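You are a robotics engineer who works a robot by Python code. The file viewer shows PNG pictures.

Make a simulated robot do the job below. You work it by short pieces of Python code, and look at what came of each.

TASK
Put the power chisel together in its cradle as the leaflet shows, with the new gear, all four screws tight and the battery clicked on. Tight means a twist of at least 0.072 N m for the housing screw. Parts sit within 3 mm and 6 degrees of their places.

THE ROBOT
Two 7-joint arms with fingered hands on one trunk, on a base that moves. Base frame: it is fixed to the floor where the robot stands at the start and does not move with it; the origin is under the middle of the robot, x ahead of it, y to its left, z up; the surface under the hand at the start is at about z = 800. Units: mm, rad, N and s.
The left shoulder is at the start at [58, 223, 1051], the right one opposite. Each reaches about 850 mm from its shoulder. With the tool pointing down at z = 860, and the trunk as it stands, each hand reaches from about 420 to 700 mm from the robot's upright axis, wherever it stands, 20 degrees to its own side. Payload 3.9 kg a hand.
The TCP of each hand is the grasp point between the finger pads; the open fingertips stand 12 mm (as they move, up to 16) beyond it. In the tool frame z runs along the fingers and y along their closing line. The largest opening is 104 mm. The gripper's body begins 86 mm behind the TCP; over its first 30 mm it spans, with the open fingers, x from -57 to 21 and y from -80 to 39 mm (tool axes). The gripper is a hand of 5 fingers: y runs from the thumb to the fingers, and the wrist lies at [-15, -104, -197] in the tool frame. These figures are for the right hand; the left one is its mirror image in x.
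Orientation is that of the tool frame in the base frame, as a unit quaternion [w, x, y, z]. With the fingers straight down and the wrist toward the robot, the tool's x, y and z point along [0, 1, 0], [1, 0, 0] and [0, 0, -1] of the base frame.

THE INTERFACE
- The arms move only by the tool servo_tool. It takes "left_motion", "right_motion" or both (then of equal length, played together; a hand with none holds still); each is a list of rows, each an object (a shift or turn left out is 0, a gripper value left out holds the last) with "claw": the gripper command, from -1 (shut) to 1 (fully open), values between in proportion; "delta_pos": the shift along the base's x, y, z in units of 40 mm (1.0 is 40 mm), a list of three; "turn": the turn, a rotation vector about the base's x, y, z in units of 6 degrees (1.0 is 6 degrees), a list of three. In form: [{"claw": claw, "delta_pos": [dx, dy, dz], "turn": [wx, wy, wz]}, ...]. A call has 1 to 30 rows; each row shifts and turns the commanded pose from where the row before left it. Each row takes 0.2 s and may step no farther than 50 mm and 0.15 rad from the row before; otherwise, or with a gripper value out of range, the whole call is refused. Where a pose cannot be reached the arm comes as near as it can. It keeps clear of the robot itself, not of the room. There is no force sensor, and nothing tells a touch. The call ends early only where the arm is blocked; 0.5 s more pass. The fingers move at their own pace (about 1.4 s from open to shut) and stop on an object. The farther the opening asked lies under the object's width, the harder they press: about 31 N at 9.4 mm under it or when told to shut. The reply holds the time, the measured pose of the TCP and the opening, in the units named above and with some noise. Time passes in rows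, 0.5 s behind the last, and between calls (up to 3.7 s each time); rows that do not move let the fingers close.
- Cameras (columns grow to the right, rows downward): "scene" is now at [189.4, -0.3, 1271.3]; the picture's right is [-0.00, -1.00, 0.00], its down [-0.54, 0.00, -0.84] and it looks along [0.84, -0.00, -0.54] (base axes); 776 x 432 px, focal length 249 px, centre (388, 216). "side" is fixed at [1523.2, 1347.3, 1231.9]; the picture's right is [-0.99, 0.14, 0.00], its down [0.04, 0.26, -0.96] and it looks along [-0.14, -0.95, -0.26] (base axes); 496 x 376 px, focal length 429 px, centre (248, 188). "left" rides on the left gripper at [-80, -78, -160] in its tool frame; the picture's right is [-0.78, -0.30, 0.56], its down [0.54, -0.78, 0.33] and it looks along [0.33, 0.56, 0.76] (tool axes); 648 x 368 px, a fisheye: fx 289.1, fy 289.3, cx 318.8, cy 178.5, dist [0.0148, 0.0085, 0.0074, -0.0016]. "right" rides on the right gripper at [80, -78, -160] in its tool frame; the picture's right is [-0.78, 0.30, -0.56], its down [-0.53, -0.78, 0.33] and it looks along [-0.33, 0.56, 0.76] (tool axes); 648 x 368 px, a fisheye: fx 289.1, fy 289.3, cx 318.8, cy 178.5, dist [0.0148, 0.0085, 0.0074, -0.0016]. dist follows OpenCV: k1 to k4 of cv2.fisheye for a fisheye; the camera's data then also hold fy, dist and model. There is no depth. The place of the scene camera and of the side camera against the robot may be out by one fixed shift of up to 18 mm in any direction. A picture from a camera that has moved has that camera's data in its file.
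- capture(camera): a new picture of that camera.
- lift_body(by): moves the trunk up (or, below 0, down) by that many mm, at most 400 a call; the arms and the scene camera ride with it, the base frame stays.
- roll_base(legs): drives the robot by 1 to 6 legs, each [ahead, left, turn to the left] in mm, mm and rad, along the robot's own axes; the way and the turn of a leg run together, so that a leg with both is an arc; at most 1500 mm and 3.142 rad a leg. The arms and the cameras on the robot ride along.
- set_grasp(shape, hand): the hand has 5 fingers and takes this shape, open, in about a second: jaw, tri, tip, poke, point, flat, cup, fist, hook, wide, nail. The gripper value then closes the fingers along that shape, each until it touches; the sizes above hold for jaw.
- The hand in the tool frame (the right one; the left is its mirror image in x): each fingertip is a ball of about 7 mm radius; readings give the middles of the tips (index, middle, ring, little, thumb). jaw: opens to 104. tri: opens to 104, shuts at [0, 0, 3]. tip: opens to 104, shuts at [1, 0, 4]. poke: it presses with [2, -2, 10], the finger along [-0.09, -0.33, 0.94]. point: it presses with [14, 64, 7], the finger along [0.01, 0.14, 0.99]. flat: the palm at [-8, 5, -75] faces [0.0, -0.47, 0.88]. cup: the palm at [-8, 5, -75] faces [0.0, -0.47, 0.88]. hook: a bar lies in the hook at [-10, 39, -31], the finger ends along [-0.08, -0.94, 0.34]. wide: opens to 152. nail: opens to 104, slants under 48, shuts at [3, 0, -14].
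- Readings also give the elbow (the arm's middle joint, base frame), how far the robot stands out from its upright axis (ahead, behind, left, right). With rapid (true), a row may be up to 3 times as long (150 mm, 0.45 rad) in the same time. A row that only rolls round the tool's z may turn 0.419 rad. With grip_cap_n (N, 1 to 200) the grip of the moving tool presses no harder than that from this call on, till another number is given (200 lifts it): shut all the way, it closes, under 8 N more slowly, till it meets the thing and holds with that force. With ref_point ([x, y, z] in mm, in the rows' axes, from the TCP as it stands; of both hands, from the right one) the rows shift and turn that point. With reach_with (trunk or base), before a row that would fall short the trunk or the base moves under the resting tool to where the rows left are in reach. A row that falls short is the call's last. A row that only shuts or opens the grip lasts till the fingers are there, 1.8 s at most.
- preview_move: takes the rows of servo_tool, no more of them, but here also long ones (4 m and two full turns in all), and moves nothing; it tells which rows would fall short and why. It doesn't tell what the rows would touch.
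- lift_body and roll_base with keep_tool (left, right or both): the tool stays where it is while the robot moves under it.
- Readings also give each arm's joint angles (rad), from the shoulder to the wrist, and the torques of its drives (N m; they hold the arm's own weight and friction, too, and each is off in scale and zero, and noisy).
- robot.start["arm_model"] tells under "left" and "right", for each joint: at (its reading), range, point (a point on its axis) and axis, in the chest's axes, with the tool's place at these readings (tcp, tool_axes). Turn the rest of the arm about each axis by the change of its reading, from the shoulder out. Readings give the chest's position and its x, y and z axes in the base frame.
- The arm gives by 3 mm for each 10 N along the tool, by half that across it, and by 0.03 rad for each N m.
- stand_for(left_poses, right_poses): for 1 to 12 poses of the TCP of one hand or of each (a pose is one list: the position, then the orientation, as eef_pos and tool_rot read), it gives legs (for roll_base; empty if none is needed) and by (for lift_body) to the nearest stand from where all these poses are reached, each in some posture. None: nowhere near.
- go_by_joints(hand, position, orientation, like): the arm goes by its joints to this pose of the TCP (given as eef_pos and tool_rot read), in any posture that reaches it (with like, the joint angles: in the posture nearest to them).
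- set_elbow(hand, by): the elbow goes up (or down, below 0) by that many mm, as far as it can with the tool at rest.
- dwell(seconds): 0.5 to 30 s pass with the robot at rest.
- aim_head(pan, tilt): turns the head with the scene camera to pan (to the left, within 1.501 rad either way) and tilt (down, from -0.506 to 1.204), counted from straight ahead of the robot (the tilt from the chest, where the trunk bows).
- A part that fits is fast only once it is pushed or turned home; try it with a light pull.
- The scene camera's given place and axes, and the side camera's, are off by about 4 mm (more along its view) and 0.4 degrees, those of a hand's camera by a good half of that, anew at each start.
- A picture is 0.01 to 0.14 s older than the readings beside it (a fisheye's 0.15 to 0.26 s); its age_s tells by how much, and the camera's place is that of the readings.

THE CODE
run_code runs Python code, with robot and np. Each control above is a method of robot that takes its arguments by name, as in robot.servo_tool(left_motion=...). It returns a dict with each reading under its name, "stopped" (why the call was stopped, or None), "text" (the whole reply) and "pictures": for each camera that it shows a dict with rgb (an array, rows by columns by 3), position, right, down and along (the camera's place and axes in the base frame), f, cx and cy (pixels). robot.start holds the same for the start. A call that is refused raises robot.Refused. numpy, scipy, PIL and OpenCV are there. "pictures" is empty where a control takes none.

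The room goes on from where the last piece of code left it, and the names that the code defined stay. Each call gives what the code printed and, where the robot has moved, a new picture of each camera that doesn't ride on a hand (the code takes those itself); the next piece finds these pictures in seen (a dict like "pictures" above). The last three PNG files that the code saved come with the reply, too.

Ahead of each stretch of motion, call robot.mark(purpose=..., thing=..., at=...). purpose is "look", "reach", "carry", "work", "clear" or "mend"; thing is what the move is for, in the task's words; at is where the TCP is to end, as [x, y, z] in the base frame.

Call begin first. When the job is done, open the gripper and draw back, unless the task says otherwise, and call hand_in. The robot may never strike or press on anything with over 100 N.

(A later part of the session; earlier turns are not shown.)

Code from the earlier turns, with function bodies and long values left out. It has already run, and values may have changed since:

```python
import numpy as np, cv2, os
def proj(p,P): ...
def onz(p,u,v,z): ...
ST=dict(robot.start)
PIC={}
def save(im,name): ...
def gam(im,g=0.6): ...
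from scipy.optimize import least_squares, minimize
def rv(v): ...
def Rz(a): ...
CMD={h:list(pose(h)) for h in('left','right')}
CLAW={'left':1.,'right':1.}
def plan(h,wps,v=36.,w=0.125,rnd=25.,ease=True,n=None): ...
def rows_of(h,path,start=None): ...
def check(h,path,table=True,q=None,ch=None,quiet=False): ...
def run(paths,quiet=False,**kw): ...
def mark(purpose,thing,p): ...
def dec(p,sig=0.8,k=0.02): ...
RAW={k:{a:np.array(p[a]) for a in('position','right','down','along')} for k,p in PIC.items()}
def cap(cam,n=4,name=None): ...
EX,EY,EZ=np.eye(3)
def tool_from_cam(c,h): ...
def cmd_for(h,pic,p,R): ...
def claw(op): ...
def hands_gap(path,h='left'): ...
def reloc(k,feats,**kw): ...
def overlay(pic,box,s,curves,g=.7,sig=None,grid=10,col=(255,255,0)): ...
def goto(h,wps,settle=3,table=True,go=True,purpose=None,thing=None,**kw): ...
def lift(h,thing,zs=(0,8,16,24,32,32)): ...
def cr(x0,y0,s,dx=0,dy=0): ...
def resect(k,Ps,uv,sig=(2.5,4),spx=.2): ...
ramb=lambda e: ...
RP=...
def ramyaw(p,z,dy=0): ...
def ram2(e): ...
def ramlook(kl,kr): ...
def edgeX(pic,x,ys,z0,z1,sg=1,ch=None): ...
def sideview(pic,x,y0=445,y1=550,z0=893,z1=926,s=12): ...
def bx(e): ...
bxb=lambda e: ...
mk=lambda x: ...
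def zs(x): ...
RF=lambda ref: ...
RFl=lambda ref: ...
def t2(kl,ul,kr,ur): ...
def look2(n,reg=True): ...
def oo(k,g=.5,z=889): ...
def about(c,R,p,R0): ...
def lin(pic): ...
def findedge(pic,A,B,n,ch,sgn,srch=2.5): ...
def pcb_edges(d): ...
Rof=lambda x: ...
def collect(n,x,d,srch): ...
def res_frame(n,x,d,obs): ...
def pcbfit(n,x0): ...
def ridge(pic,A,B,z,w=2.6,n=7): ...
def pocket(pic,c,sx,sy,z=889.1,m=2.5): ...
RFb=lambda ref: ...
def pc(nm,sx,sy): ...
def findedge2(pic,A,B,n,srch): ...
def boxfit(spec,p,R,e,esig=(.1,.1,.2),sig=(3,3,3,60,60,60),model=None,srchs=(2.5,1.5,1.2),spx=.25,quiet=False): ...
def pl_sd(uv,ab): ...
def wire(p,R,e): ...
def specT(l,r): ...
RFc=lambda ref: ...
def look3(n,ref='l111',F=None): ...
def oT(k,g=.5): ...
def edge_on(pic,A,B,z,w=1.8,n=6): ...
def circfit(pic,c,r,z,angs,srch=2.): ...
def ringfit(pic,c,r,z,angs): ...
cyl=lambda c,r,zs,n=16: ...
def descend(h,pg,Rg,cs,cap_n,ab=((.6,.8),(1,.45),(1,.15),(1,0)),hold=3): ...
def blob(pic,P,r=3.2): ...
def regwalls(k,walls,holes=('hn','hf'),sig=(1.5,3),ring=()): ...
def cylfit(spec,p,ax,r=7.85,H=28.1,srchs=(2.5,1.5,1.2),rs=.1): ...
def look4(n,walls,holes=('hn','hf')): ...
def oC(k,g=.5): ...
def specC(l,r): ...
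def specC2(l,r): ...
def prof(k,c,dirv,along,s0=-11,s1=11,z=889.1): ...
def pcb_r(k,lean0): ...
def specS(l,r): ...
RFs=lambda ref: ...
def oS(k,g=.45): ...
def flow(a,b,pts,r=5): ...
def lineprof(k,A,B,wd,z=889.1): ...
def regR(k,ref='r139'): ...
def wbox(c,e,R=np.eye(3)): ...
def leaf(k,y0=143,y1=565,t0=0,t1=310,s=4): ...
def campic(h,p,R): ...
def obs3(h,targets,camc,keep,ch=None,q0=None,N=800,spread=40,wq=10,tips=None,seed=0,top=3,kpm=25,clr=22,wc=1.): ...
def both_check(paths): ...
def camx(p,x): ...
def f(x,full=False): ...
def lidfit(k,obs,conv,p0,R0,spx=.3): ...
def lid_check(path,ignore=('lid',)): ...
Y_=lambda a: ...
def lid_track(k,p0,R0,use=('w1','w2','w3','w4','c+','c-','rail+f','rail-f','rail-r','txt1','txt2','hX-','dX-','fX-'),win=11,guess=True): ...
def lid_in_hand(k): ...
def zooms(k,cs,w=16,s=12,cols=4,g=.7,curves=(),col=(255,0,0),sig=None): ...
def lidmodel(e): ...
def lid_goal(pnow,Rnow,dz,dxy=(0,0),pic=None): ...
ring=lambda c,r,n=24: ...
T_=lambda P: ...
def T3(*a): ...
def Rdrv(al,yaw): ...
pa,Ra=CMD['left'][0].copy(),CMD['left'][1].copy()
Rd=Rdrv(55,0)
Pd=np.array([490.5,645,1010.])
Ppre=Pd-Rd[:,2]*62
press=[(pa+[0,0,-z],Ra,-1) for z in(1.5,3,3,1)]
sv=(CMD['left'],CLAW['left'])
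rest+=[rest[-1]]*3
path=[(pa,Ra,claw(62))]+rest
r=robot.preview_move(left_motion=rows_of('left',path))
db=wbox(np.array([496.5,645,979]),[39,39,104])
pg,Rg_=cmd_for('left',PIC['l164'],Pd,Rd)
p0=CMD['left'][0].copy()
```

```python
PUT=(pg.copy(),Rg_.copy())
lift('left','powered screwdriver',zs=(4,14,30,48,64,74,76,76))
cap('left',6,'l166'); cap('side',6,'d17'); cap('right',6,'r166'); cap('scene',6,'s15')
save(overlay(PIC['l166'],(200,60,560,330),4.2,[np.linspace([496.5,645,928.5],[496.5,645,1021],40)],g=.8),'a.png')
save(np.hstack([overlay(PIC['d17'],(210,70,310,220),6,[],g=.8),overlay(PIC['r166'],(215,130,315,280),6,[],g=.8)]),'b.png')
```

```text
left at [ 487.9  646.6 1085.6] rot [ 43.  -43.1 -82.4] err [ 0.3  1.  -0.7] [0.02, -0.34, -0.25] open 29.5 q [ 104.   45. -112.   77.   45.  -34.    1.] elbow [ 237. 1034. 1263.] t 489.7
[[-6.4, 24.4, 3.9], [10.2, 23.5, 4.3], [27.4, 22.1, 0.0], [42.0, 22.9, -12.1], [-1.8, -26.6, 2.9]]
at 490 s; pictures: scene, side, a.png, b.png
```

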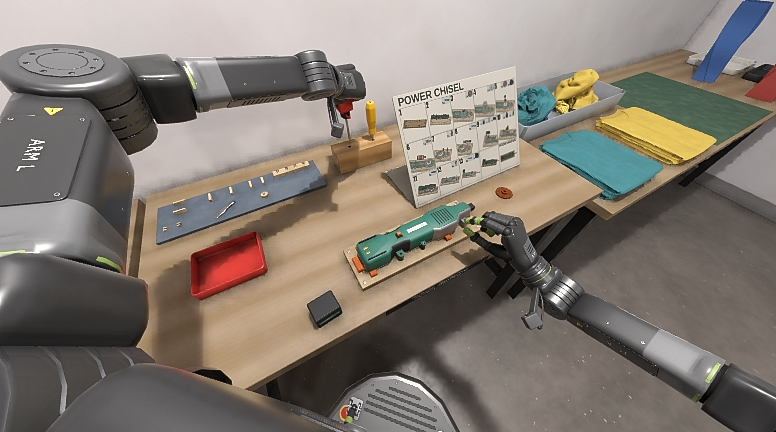

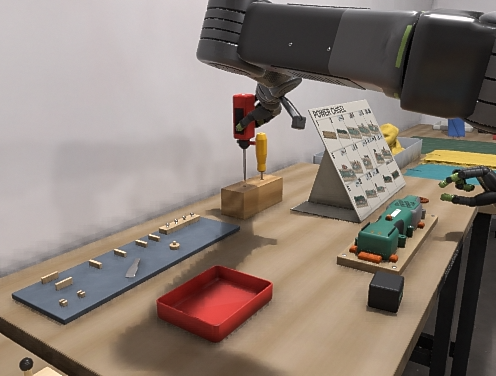

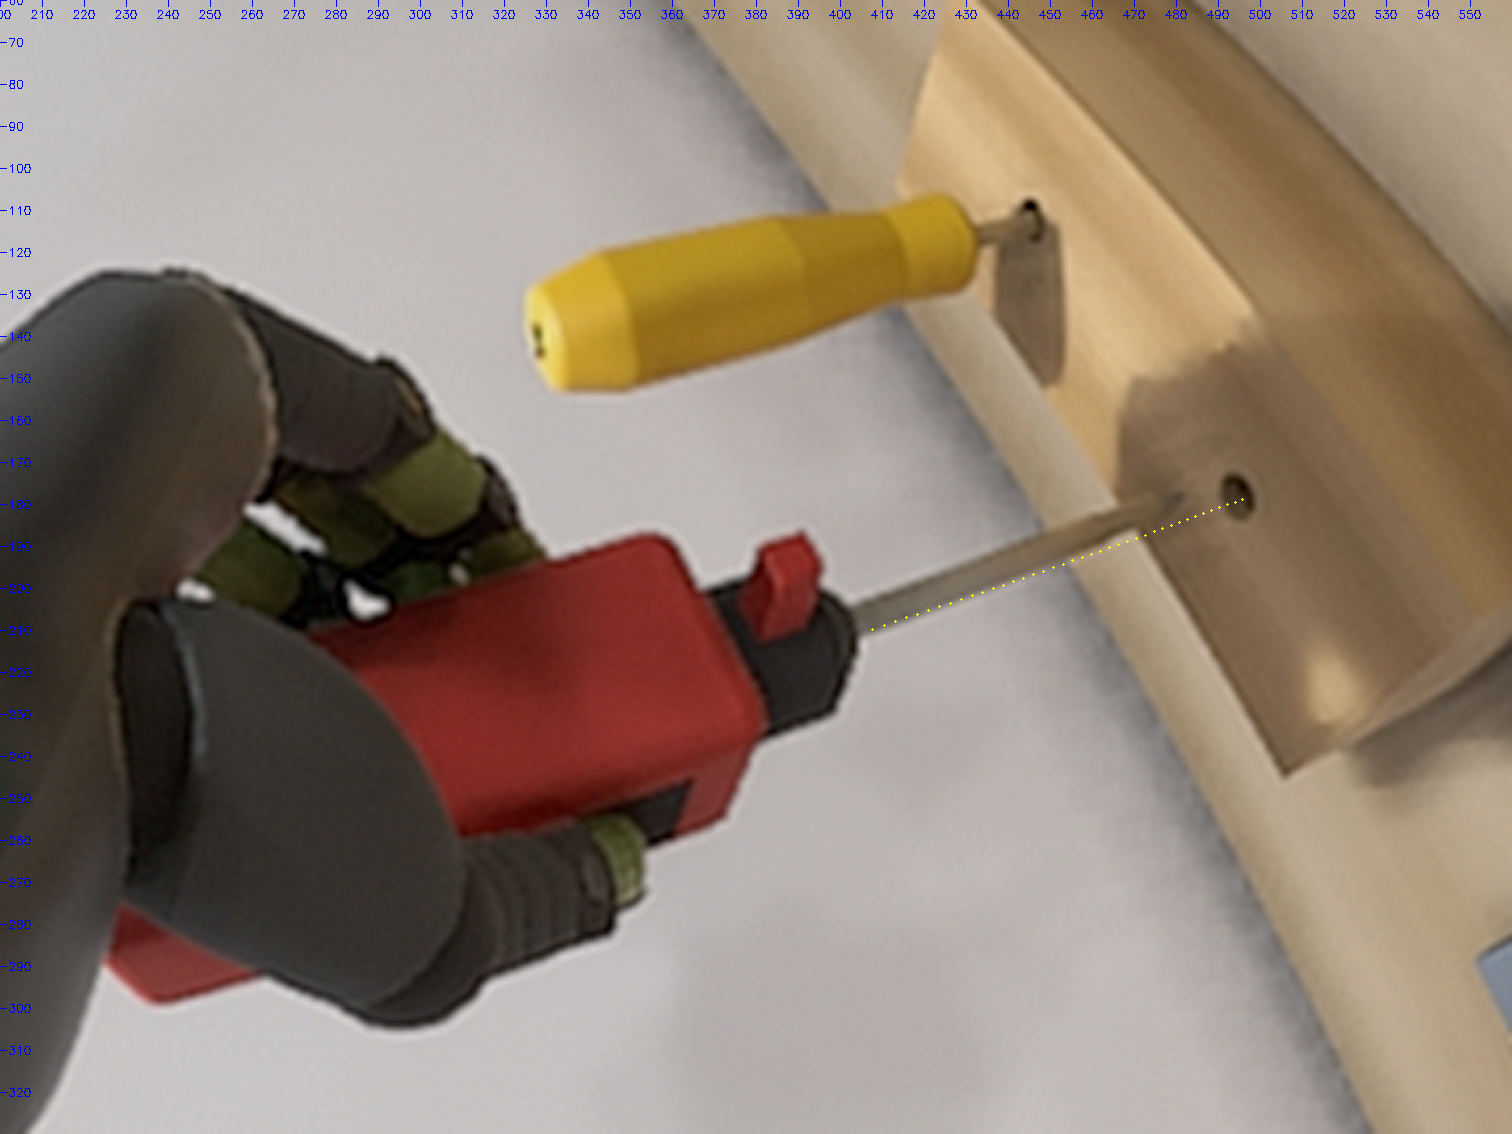

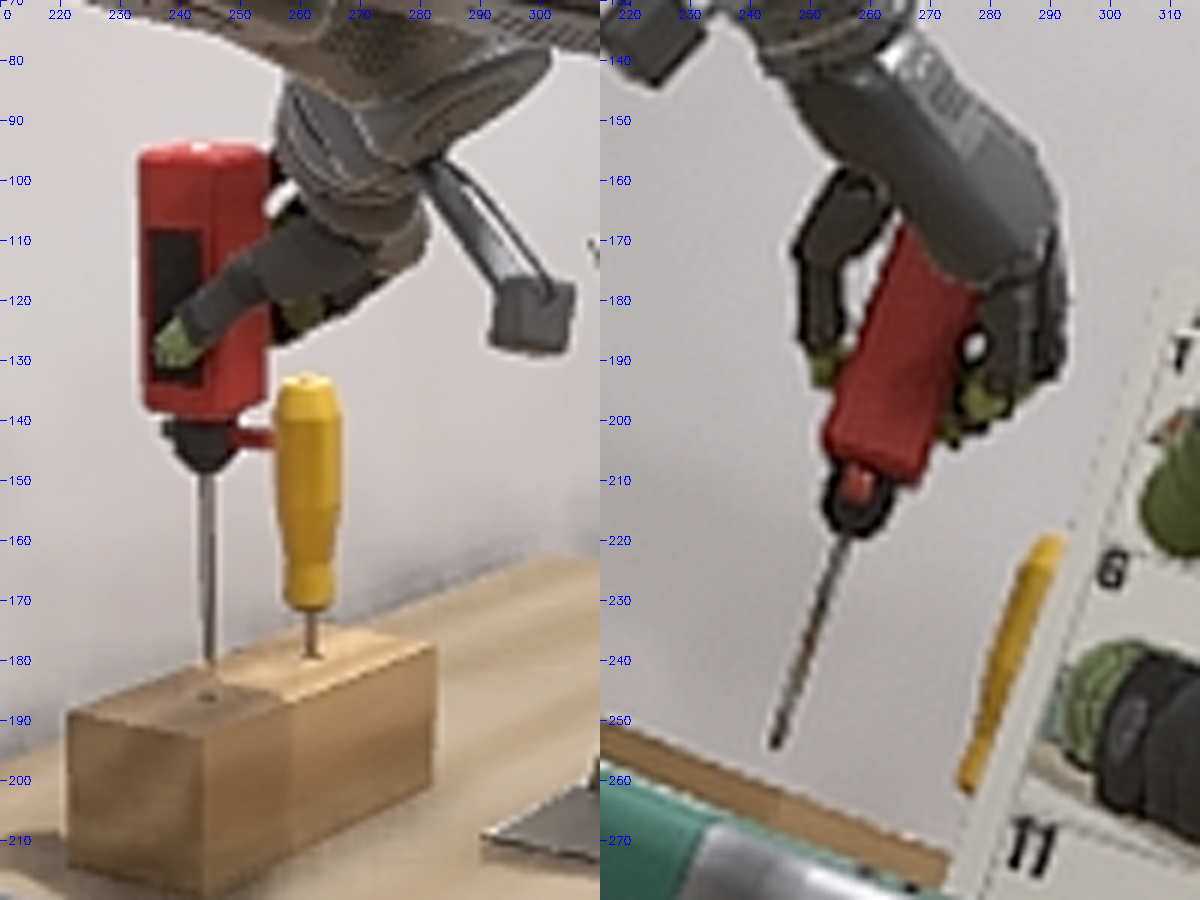

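```python
kl=cr(200,60,4.2); kd=cr(210,70,6); kr=cr(215,130,6,600)
# correct the far cameras on the hole and the yellow driver
hole=np.array([496.5,645,928.7]); yh=onz(PIC['l166'],*kl([(1034,220)])[0],928.7); print('hole by l166',onz(PIC['l166'],*kl([(1238,497)])[0],928.7),yh)
print(proj(PIC['d17'],np.array([hole,yh])),kd([(208,696),(311,657)]))
for nm,a in(('tip',((1186,496),(209,663),(775,750))),('root',((853,622),(206,472),(845,538)))):
    print(nm,T3(('l166',kl,a[0]),('d17',kd,a[1]),('r166',kr,a[2])),T3(('l166',kl,a[0]),('d17',kd,a[1])))
save(overlay(PIC['l166'],(440,155,510,205),18,[],g=1.,sig=1.2),'a.png')
print(PIC['l166']['position'],PIC['d17']['position'])
```

```text
hole by l166 [497.2 643.9 928.7] [496.  559.  928.7]
[[244.7 185.4]
 [262.8 178.3]] [(244.66666666666666, 186.0), (261.8333333333333, 179.5)]
tip (array([497.6, 640.5, 942.2]), np.float64(1.3)) (array([499.8, 638.8, 939.4]), np.float64(0.5))
root (array([ 495.6,  644.1, 1025.5]), np.float64(1.8)) (array([ 499.4,  641.3, 1022.5]), np.float64(0.2))
[ 314.4  722.8 1111.4] [ -97.6 1513.3 1222.5]
at 490 s; pictures: a.png
```

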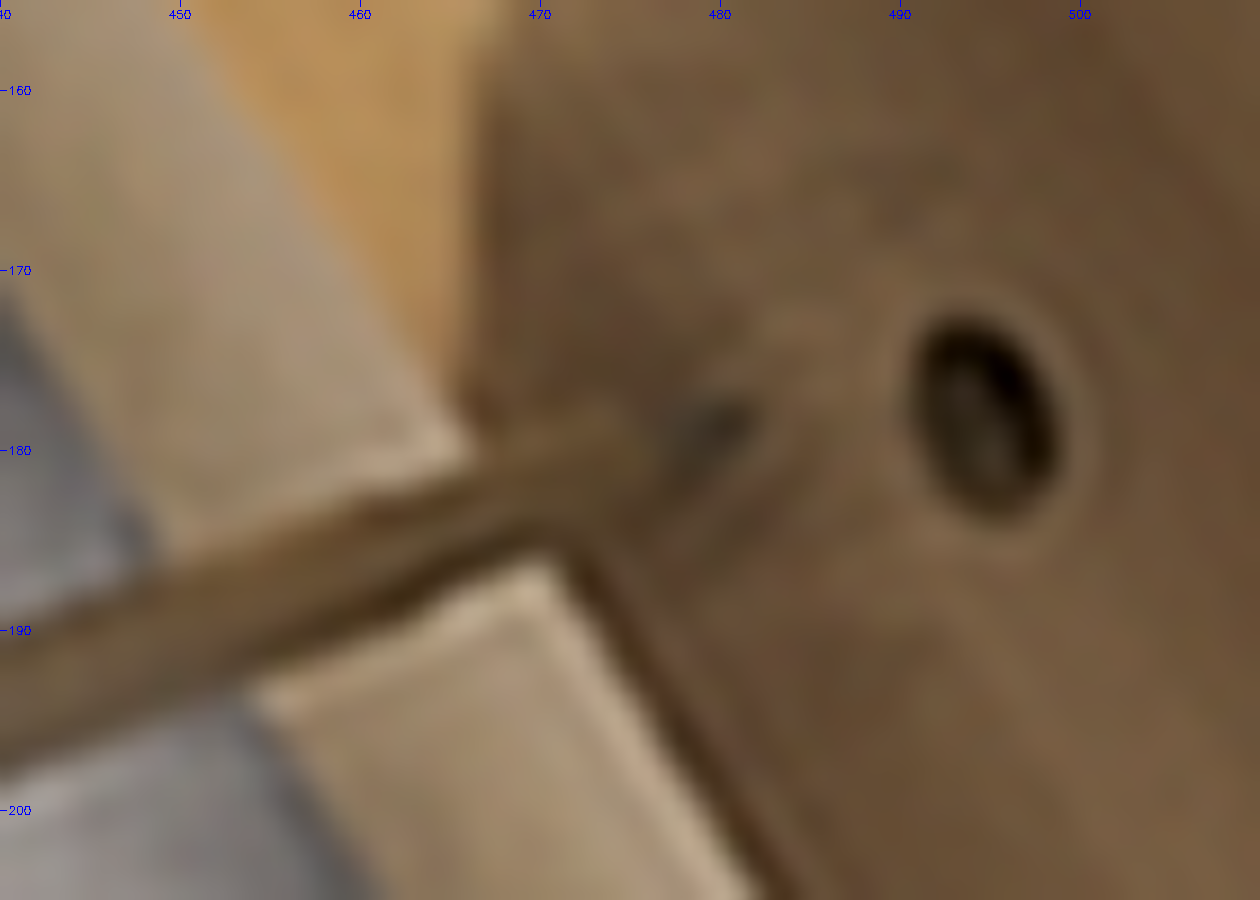

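```python
pt,Rt=tool_from_cam(PIC['l166'],'left')
TIP=Rt.T@(np.array([498,640.3,942.])-pt); AX=Rt.T@(np.array([497.3,643.5,1025.])-[498,640.3,942.]); AX/=np.linalg.norm(AX); print(TIP,AX)
def drv(P,yaw):
    R=Rdrv(55,0); a=R@AX; w=np.cross(a,[0,0,1.]); R=Rz(yaw)@rv(w/np.linalg.norm(w)*np.arcsin(np.linalg.norm(w)))@R
    return np.array(P,float)-R@TIP,R
SC=[np.array(x) for x in([545.3,794.4,886.5],[544.9,822.2,886.5],[544.7,850.1,886.5],[544.2,877.8,886.5])]
off=pt-CMD['left'][0]; print(off)
pa,Ra=drv(SC[0]+[0,0,14],0); pa=pa-off
p0=CMD['left'][0]
path=goto('left',[(p0+[5,60,6],None,None),(pa+[-8,-15,35],Ra,None),(pa,Ra,None,18)],settle=4,purpose='reach',thing='housing screw')
cap('left',8,'l167'); cap('side',6,'d18')
pt,Rt=tool_from_cam(PIC['l167'],'left')
save(overlay(PIC['l167'],(440,110,560,250),9,[np.array(SC),pt+Rt@TIP],g=.9,col=(255,0,0)),'a.png')
```

```text
[-114.     4.    89.4] [ 0.8 -0.  -0.6]
[ 2.1 -1.2  0.3]
left 12 rows; ik err 0.0 q [ 105.   64. -118.   83.   49.  -24.  -12.] {'tools': (-6.0, 0, 0)}
left at [ 538.3  792.2 1045.7] rot [ 44.6 -41.1 -83.5] err [ 2.2 -1.9  0.8] [0.15, -0.11, 0.08] open 29.5 q [ 106.   65. -119.   84.   50.  -24.  -13.] elbow [ 227. 1144. 1247.] t 492.8
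at 493 s; pictures: scene, side, a.png
```

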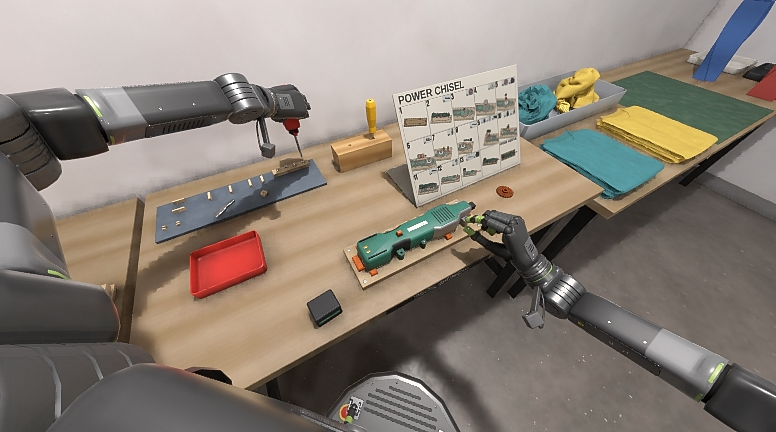

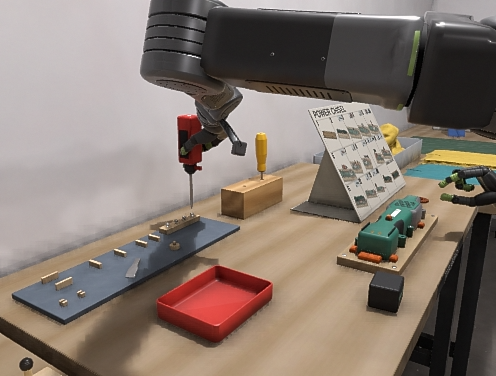

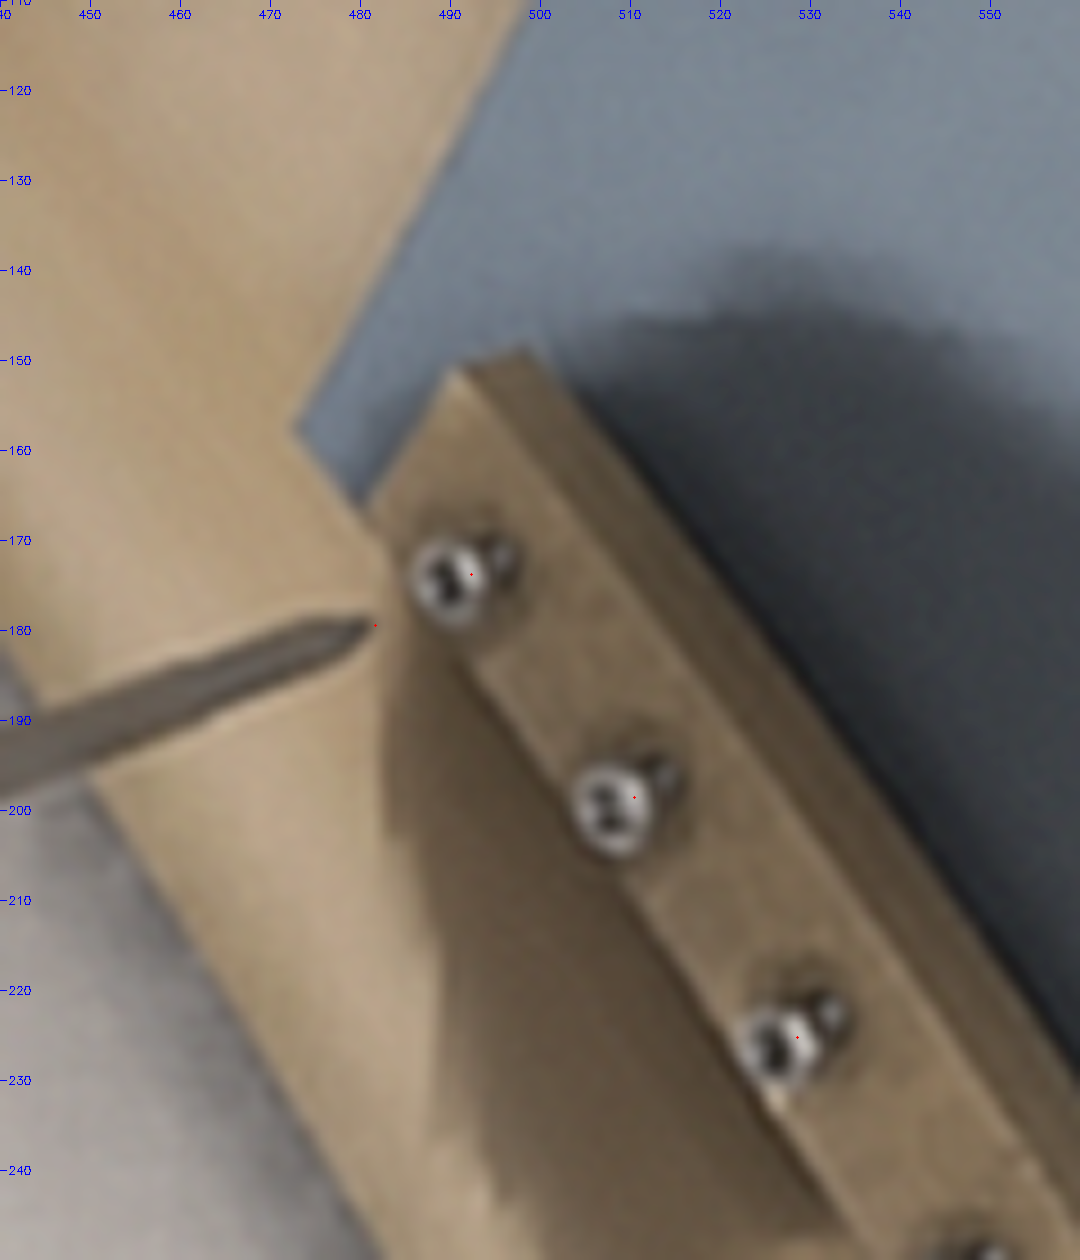

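```python
ks=['l167','l117','l119','l157','l156','l64','l63','l164']
ims=[];ZC={}
for k in ks:
    uv=proj(PIC[k],np.array(SC)+[0,0,2]); im,ZC[k]=zooms(k,uv,w=12,s=9,g=.85); cv2.putText(im,k,(40,40),0,.6,(255,0,0),2); ims.append(im)
save(np.hstack([np.vstack(ims[:4]),np.vstack(ims[4:])]),'a.png')
```

```text
at 493 s; pictures: a.png
```

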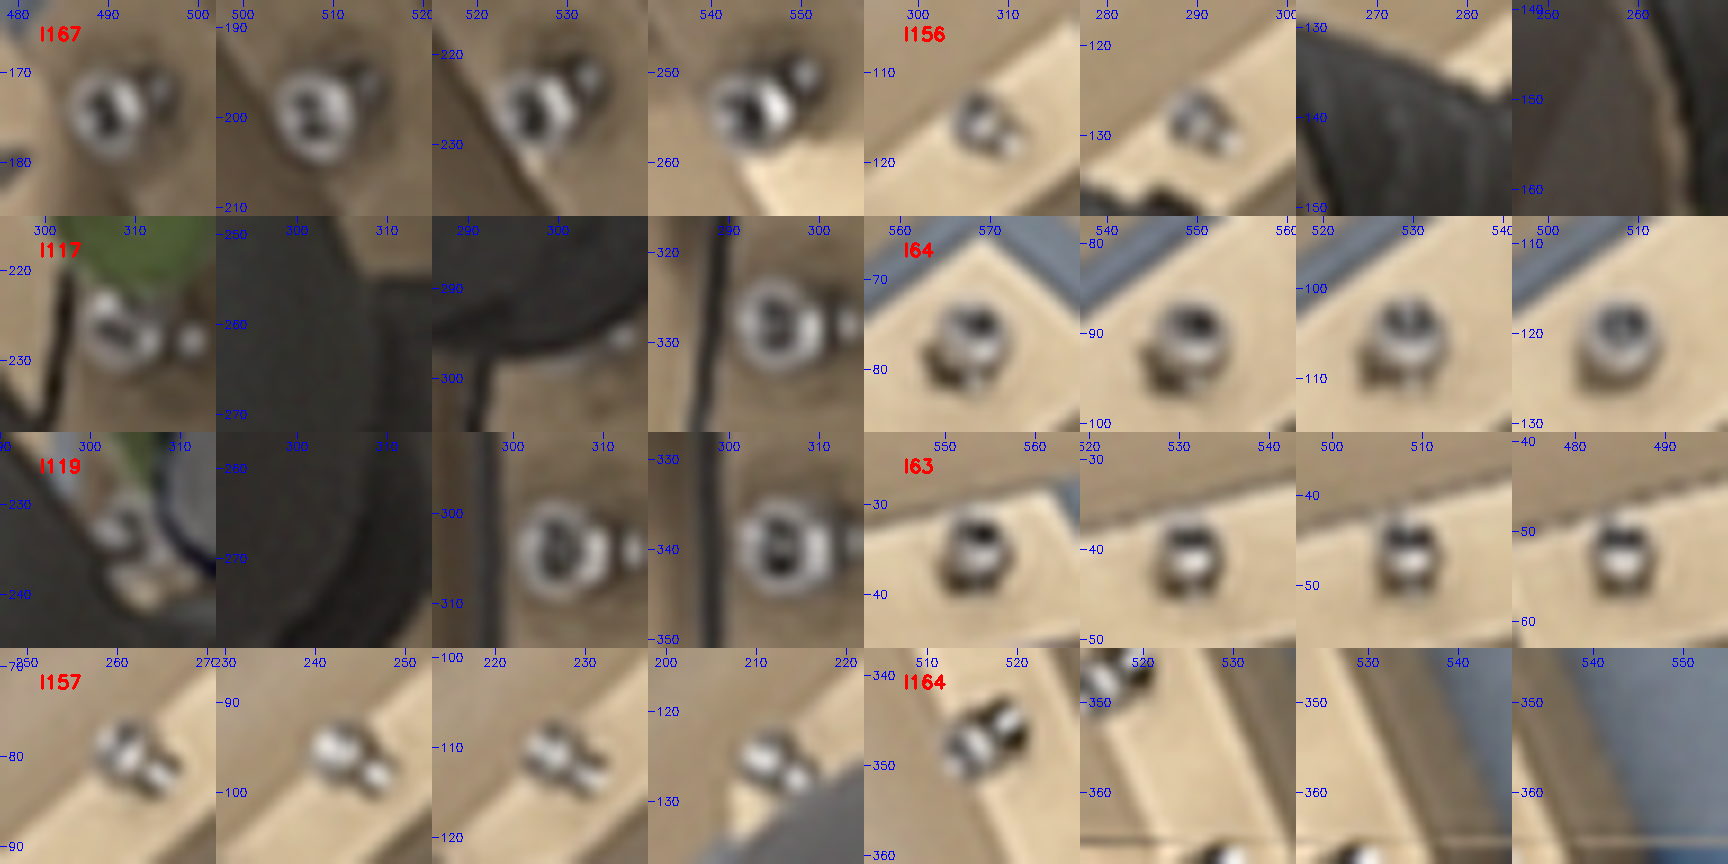

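```python
SO={'l167':{0:(102,114),1:(310,116),2:(527,114),3:(741,112)},'l117':{0:(117,117),3:(776,108)},'l119':{2:(556,120),3:(780,116)},'l157':{0:(117,97),1:(329,95),2:(547,99),3:(763,100)},'l156':{0:(106,115),1:(323,112)},'l64':{0:(108,108),1:(326,106),2:(543,106),3:(757,110)},'l63':{0:(110,104),1:(327,106),2:(545,106),3:(759,106)}}
ks=list(SO)
def scr(x): return np.array([[545.3+x[0]+i*x[3],794.4+x[1]+i*(27.8+x[4]),889+x[2]] for i in range(4)])
def f(x):
    S=scr(x); xc=x[5:].reshape(-1,6); out=[]
    for j,k in enumerate(ks): out.append((proj(camx(PIC[k],xc[j]),S[list(SO[k])])-np.array(ZC[k](list(SO[k].values())))).ravel()/.3)
    return np.r_[np.concatenate(out),(xc/[1.5,1.5,1.,4,4,4]).ravel()]
o=least_squares(f,np.zeros(5+6*len(ks)),loss='soft_l1'); SCb=scr(o.x); print(SCb,o.x[5:].reshape(-1,6).round(1),o.fun[:44].std()*.3)
q=camx(PIC['l167'],o.x[5:11]); pt,Rt=tool_from_cam(q,'left'); print('tip',pt+Rt@TIP, 'tip px',proj(q,pt+Rt@TIP))
for z in(887,889,891): print(z,[onz(PIC['l167'],*uv,z).round(1).tolist() for uv in ZC['l167'](list(SO['l167'].values()))])
save(overlay(PIC['d18'],(160,190,220,240),16,[SCb,pt+Rt@TIP],g=.9,col=(255,0,0)),'a.png')
```

```text
[[545.8 794.6 888.7]
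 [545.3 822.4 888.7]
 [544.9 850.2 888.7]
 [544.4 878.  888.7]] [[-0.4  0.4 -0.4  0.2  1.8  1.7]
 [ 0.1  0.2  0.8  2.1 -1.7 -2. ]
 [ 1.2 -0.1  0.2  0.2 -1.7 -0.8]
 [-0.9  0.4  0.   0.5  0.8  2.7]
 [ 0.  -0.4  0.1 -0.4 -0.3 -0.7]
 [ 0.2 -0.7 -0.6  1.   0.5  0.3]
 [-0.2  0.2  0.  -0.1  0.2  0.3]] 0.1484442303528698
tip [545.2 796.  900.4] tip px [481.7 179.5]
887 [[548.6, 792.6, 887.0], [548.4, 821.1, 887.0], [548.1, 849.4, 887.0], [547.6, 877.3, 887.0]]
889 [[546.6, 793.4, 889.0], [546.4, 821.6, 889.0], [546.1, 849.6, 889.0], [545.6, 877.2, 889.0]]
891 [[544.7, 794.3, 891.0], [544.5, 822.1, 891.0], [544.2, 849.8, 891.0], [543.7, 877.1, 891.0]]
at 493 s; pictures: a.png
```

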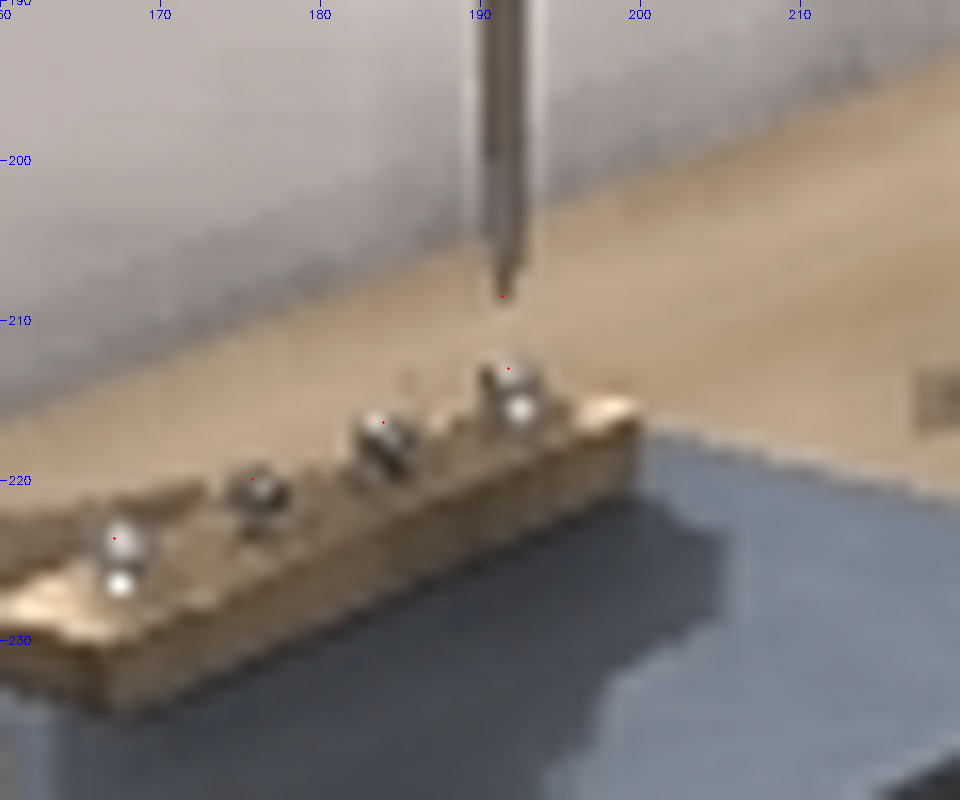

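```python
PIC['l167'].update({a:q[a] for a in('position','right','down','along')}); RAW.pop('l167',None); SC=SCb
pa,Ra=CMD['left'][0].copy(),CMD['left'][1].copy(); d=SC[0]+[0,0,1.5]-(pt+Rt@TIP); print(d)
path=[(pa+[d[0],d[1],d[2]*a],Ra,-1) for a in(.3,.7,1,1,1)]
mark('reach','housing screw',path[-1][0]); run({'left':path})
cap('left',8,'l168')
RK=lambda ref,idx:[(PIC[ref],SC[i],EY,EX,5) for i in idx]+[(PIC[ref],P,EY,EX,6) for P in RP]
k67=cr(440,110,9); RP=[onz(PIC['l167'],*k67([uv])[0],z) for uv,z in(((455,368),880),((527,346),868),((293,430),868))]
reloc('l168',RK('l167',[1,2,3]),sig=(1.5,2.5))
pt,Rt=tool_from_cam(PIC['l168'],'left'); print(pt+Rt@TIP-SC[0])
save(overlay(PIC['l168'],(455,155,525,215),16,[SC,pt+Rt@TIP],g=.9,col=(255,0,0)),'a.png')
```

```text
[  0.6  -1.5 -10.2]
left at [ 537.5  792.3 1033.2] rot [ 44.6 -41.  -83.4] err [ 0.8 -0.3 -1.5] [0.23, -0.02, 0.16] open 29.5 q [ 104.   64. -118.   83.   47.  -24.  -11.] elbow [ 227. 1142. 1241.] t 493.9
localize: too few 1
[ 0.9 -0.3  0.3]
at 494 s; pictures: scene, side, a.png
```

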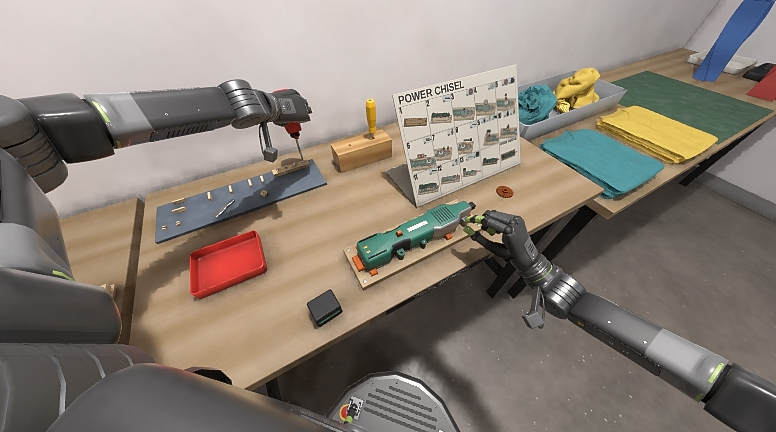

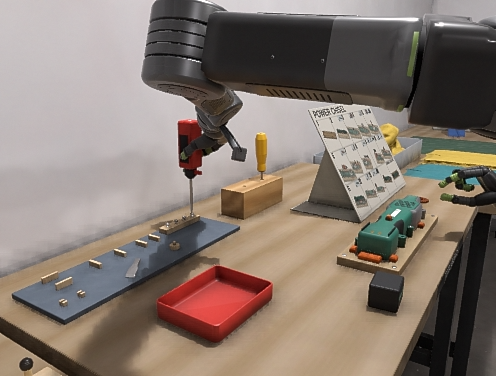

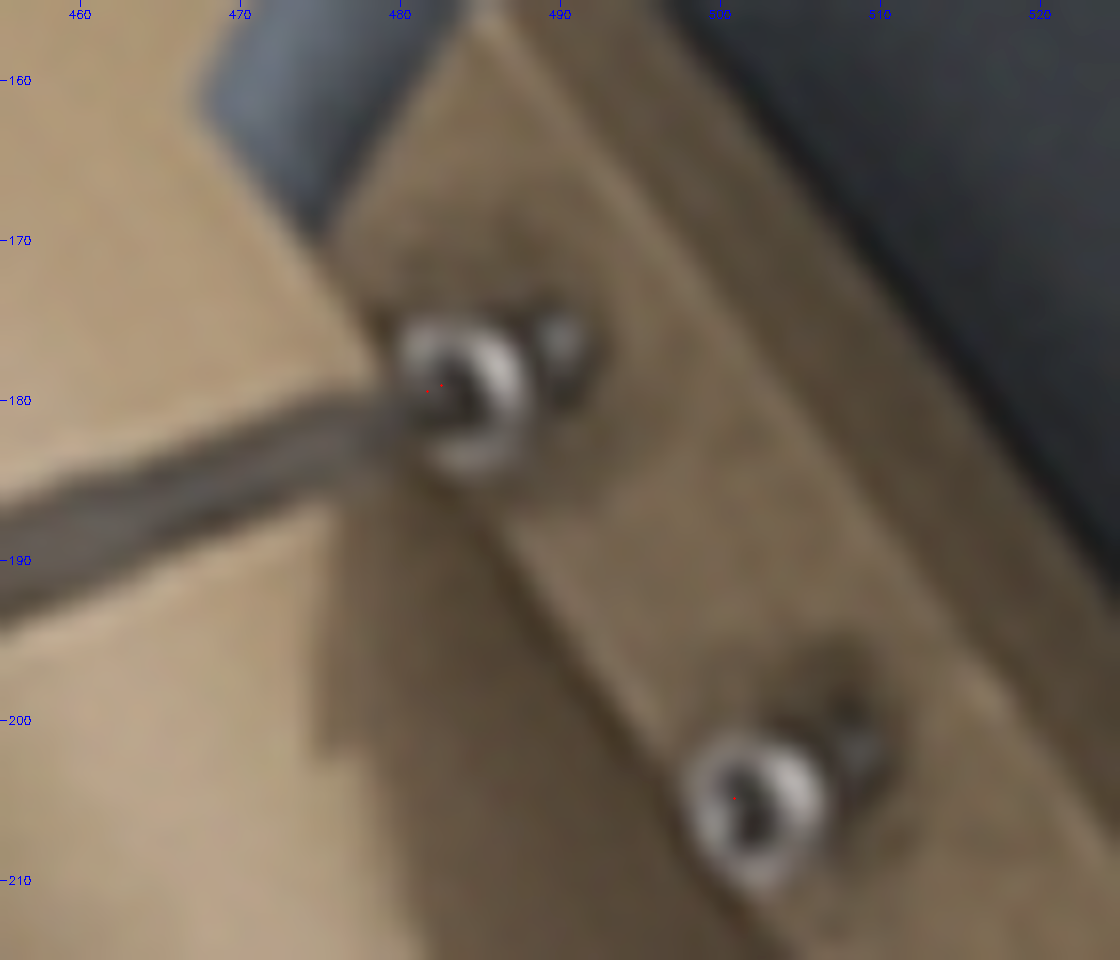

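```python
pa=CMD['left'][0].copy()
mark('reach','housing screw',pa-[0,0,5]); run({'left':[(pa-[0,0,z],Ra,-1) for z in(2,4,5,5)]})
cap('left',8,'l169')
mark('carry','housing screw',pa+[0,0,22]); run({'left':[(pa+[0,0,z],Ra,-1) for z in(-2,3,10,18,22,22)]})
cap('left',8,'l170')
save(np.hstack([overlay(PIC[k],(455,150,525,215),12,[],g=.9,col=(255,0,0)) for k in('l169','l170')]),'a.png')
```

```text
left at [ 537.   792.5 1030.7] rot [ 44.5 -41.2 -83.5] err [ 0.3 -0.1  1. ] [0.06, -0.14, 0.03] open 29.5 q [ 103.   64. -117.   83.   46.  -23.  -10.] elbow [ 226. 1144. 1238.] t 494.8
left at [ 537.1  793.2 1056.8] rot [ 44.4 -41.  -83.5] err [0.4 0.6 0.1] [0.1, 0.04, 0.1] open 29.5 q [ 108.   64. -119.   84.   52.  -25.  -14.] elbow [ 225. 1142. 1251.] t 496.3
at 496 s; pictures: scene, side, a.png
```

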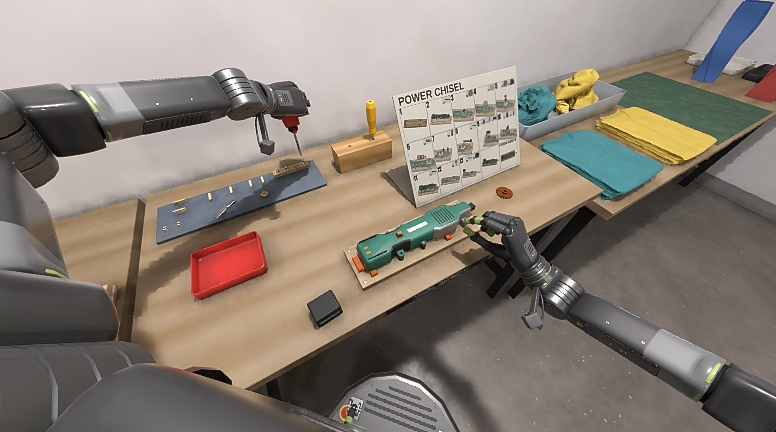

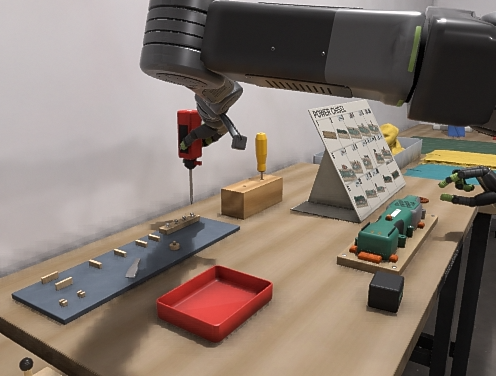

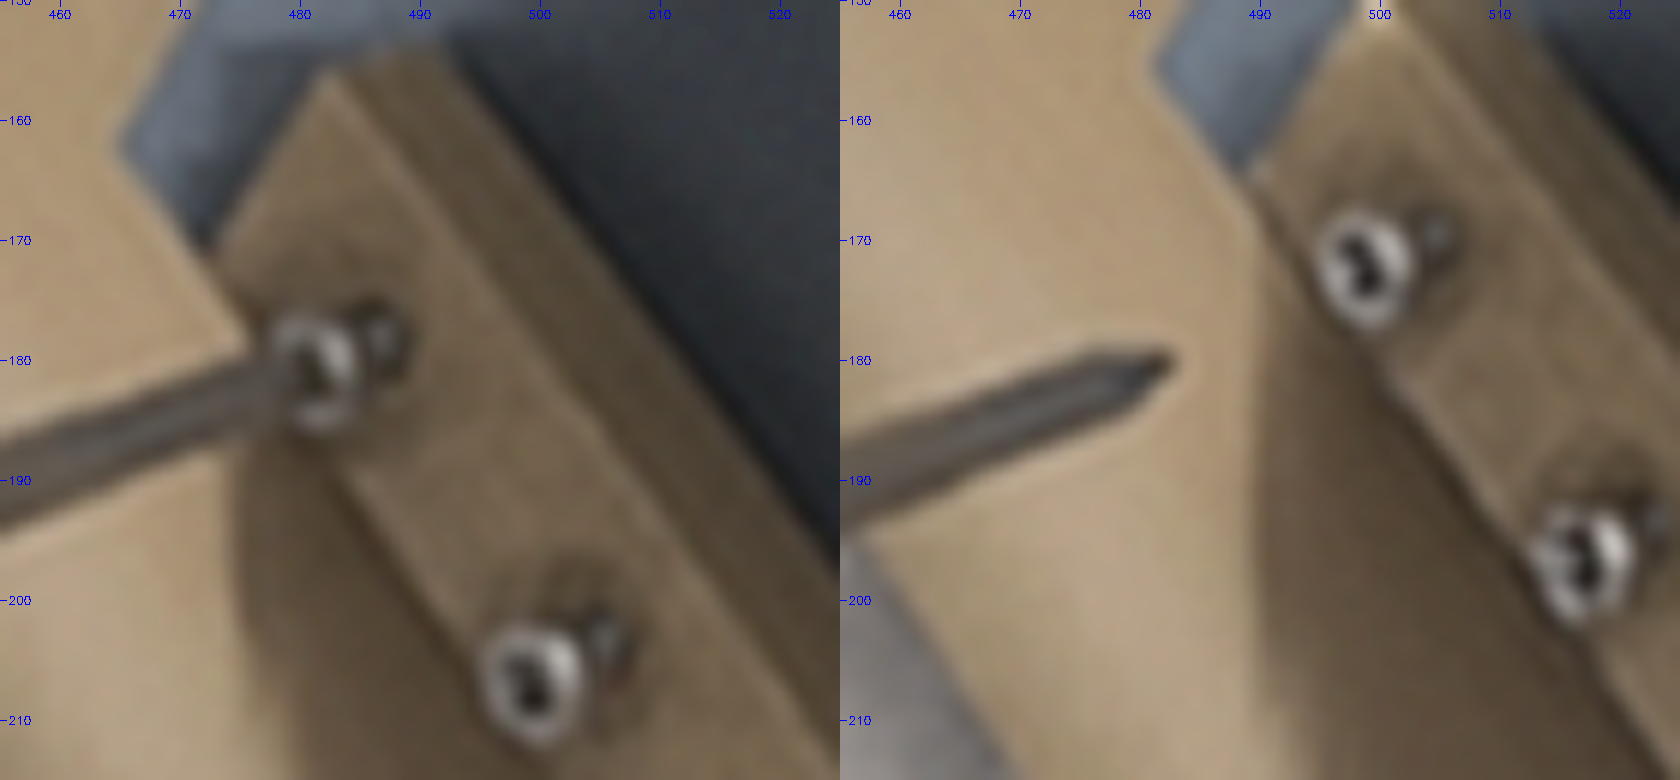

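```python
pts=[(387,195,0,0),(355,190,0,0),(402,210,0,0),(379,232,0,0),(372,254,0,0),(236,296,0,0),(362,247,0,0)]
for k in('l167','l168','l169','l170'): print(k,[(round(a,2),round(b,2),c_) for a,b,c_ in flow('l166',k,pts)])
for k in('l168','l169','l170'):
    uv=proj(PIC[k],SC[1:]); u0=proj(PIC['l167'],SC[1:]); fl=flow('l167',k,[(*a,*(b-a)) for a,b in zip(u0,uv)]); print(fl)
    resect(k,SC[1:],u0+np.array(fl)[:,:2],sig=(1.5,2)); pt,Rt=tool_from_cam(PIC[k],'left'); print(k,pt,pt+Rt@TIP-SC[0])
save(np.hstack([overlay(PIC[k],(462,165,497,195),16,[SC[:1]],g=.8,col=(255,0,0),sig=1.2) for k in('l168','l169','l170')]),'a.png')
```

```text
l167 [(np.float64(0.25), np.float64(0.62), 0.89), (np.float64(-0.25), np.float64(0.38), 1.0), (np.float64(-0.25), np.float64(0.62), 1.0), (np.float64(0.5), np.float64(-0.38), 0.97), (np.float64(-0.38), np.float64(0.25), 1.0), (np.float64(-0.62), np.float64(-0.25), 1.0), (np.float64(-0.5), np.float64(0.38), 0.99)]
l168 [(np.float64(0.25), np.float64(1.5), 0.93), (np.float64(-0.25), np.float64(0.75), 1.0), (np.float64(-0.25), np.float64(1.38), 1.0), (np.float64(0.0), np.float64(0.62), 0.97), (np.float64(-0.62), np.float64(0.75), 1.0), (np.float64(-1.0), np.float64(-1.0), 1.0), (np.float64(-1.25), np.float64(1.38), 0.99)]
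l169 [(np.float64(0.12), np.float64(1.62), 0.92), (np.float64(-0.38), np.float64(0.75), 1.0), (np.float64(-0.25), np.float64(1.5), 1.0), (np.float64(-0.25), np.float64(0.62), 0.97), (np.float64(-0.88), np.float64(0.88), 1.0), (np.float64(-1.12), np.float64(-1.12), 1.0), (np.float64(-1.5), np.float64(1.5), 0.99)]
l170 [(np.float64(-0.25), np.float64(1.62), 0.9), (np.float64(-0.38), np.float64(0.88), 1.0), (np.float64(-0.38), np.float64(1.62), 1.0), (np.float64(-0.62), np.float64(0.75), 0.97), (np.float64(-1.0), np.float64(0.88), 1.0), (np.float64(-1.12), np.float64(-1.0), 1.0), (np.float64(-1.62), np.float64(1.5), 0.99)]
[(np.float64(-5.737881148595648), np.float64(5.741778733103956), 0.97), (np.float64(-5.4318658378495), np.float64(6.647177600319054), 0.89), (np.float64(-5.015831446472248), np.float64(8.087885827090247), 0.86)]
resect [ 0.5 -0.8 -0.2 -0.2 -0.1 -0.3] [[-0.0, -0.0], [0.0, 0.2], [-0.0, -0.1]]
l168 [ 539.7  791.4 1033.5] [ 1.4 -1.2  0.1]
[(np.float64(-8.422665648734721), np.float64(6.895150010010582), 0.95), (np.float64(-8.474693617273829), np.float64(7.985442931104842), 0.8), (np.float64(-8.158673064161803), np.float64(9.591577420527926), 0.87)]
resect [ 0.9  0.4 -0.2 -0.6 -0.2  0.8] [[-0.2, 0.1], [0.1, 0.1], [0.0, -0.3]]
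l169 [ 538.3  792.  1031.3] [-0.  -0.7 -2.1]
[(np.float64(9.121508934100802), np.float64(-2.8469632230652735), 0.91), (np.float64(8.563494738615645), np.float64(-3.928415567526912), 0.9), (np.float64(8.596483285171075), np.float64(-4.591208184812842), 0.95)]
resect [-0.1  1.5  0.4  0.2 -0.1  0.4] [[-0.1, -0.1], [0.2, 0.2], [-0.0, -0.0]]
l170 [ 537.3  792.7 1057.1] [-1.1  0.2 23.7]
at 496 s; pictures: a.png
```

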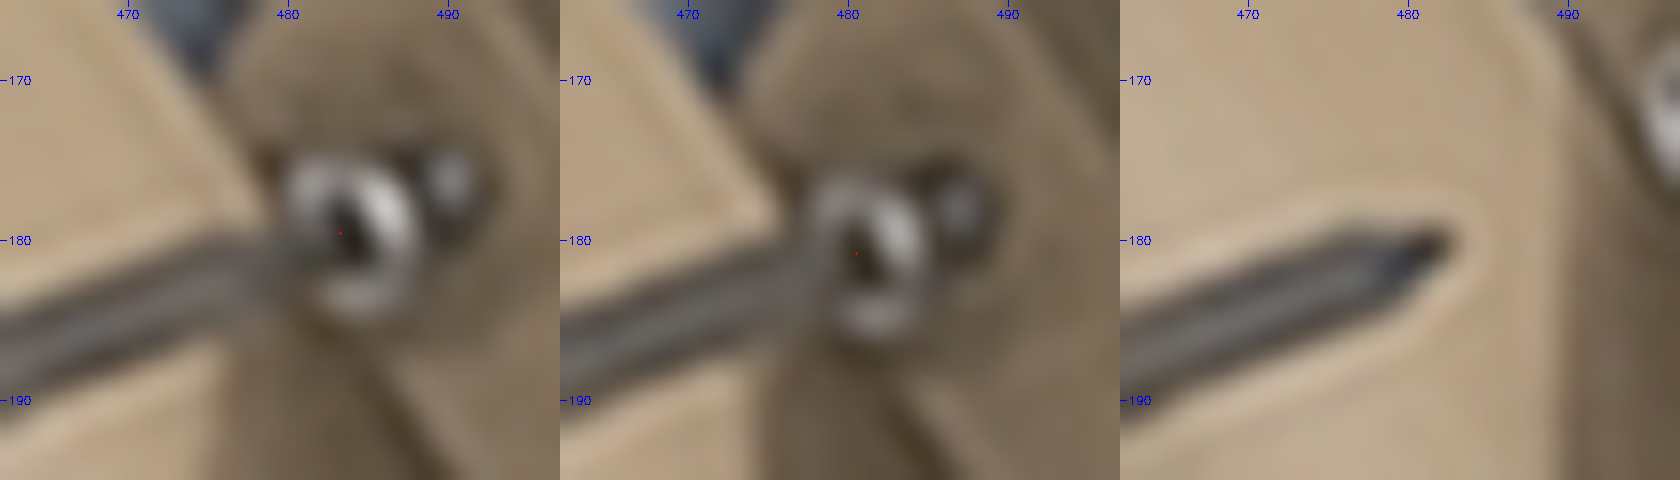

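```python
pt,Rt=tool_from_cam(PIC['l170'],'left'); t0=pt+Rt@TIP; t1=onz(PIC['l170'],482.7,180.3,t0[2]); print(t1-t0); TIP=Rt.T@(t1-pt)
d=SC[0]-t1; print(d); pb=CMD['left'][0]+[d[0],d[1],d[2]]
mark('reach','housing screw',pb-[0,0,7]); run({'left':[(pb+[0,0,z],Ra,-1) for z in(16,8,3,0,-2,-4,-6,-7.5,-7.5)]})
P0=[robot.capture(camera='left')['pictures']['left']['rgb'] for i in range(1)]
cap('left',8,'l171'); print(ST['left_torques'] if 'left_torques' in ST else list(ST.keys()))
mark('carry','housing screw',pb+[0,0,22]); run({'left':[(pb+[0,0,z],Ra,-1) for z in(-4,0,6,14,20,22,22)]})
cap('left',8,'l172')
save(np.hstack([overlay(PIC[k],(455,150,525,215),12,[],g=.9,col=(255,0,0)) for k in('l171','l172')]),'a.png')
for k in('l171','l172'): print(k,[(round(float(a),2),round(float(b),2),c_) for a,b,c_ in flow('l166',k,pts)])
```

```text
[-0.4  1.2  0. ]
[  1.5  -1.4 -23.7]
left at [ 538.2  789.3 1032.9] rot [ 44.4 -42.1 -83.1] err [-0.  -1.9  7.4] [-0.52, -0.64, -0.09] open 29.5 q [ 102.   64. -116.   82.   44.  -22.   -8.] elbow [ 229. 1142. 1240.] t 498.5
['stopped', 'text', 'time', 'left_eef_pos', 'left_tool_rot', 'left_opening', 'left_shape', 'left_fingertips', 'left_joint angles', 'left_joint torques', 'left_elbow', 'right_eef_pos', 'right_tool_rot', 'right_opening', 'right_shape', 'right_fingertips', 'right_joint angles', 'right_joint torques', 'right_elbow', 'trunk travel left (down, up)', 'robot x, y, heading', 'stands out', 'chest position', 'chest axes', 'head pan, tilt', 'pictures', 'arm_model', "right joints allow a turn about the tool's z of", 'cut short', "left joints allow a turn about the tool's z of", 'taken']
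left at [ 540.4  791.4 1053.1] rot [ 44.3 -41.3 -83.4] err [ 2.1  0.2 -1.9] [-0.09, -0.03, -0.0] open 29.5 q [ 106.   64. -118.   83.   52.  -24.  -15.] elbow [ 230. 1141. 1252.] t 500.5
l171 [(-1.62, 2.25, 0.89), (-2.0, 1.38, 1.0), (-2.12, 1.88, 1.0), (-1.88, 0.75, 0.97), (-2.5, 1.12, 1.0), (-2.25, -0.25, 1.0), (-2.88, 1.88, 0.99)]
l172 [(-0.25, 1.75, 0.92), (-0.88, 1.0, 1.0), (-0.75, 1.75, 1.0), (-1.0, 0.88, 0.97), (-1.12, 0.88, 1.0), (-1.38, -0.88, 1.0), (-1.75, 1.5, 0.99)]
at 501 s; pictures: scene, side, a.png
```

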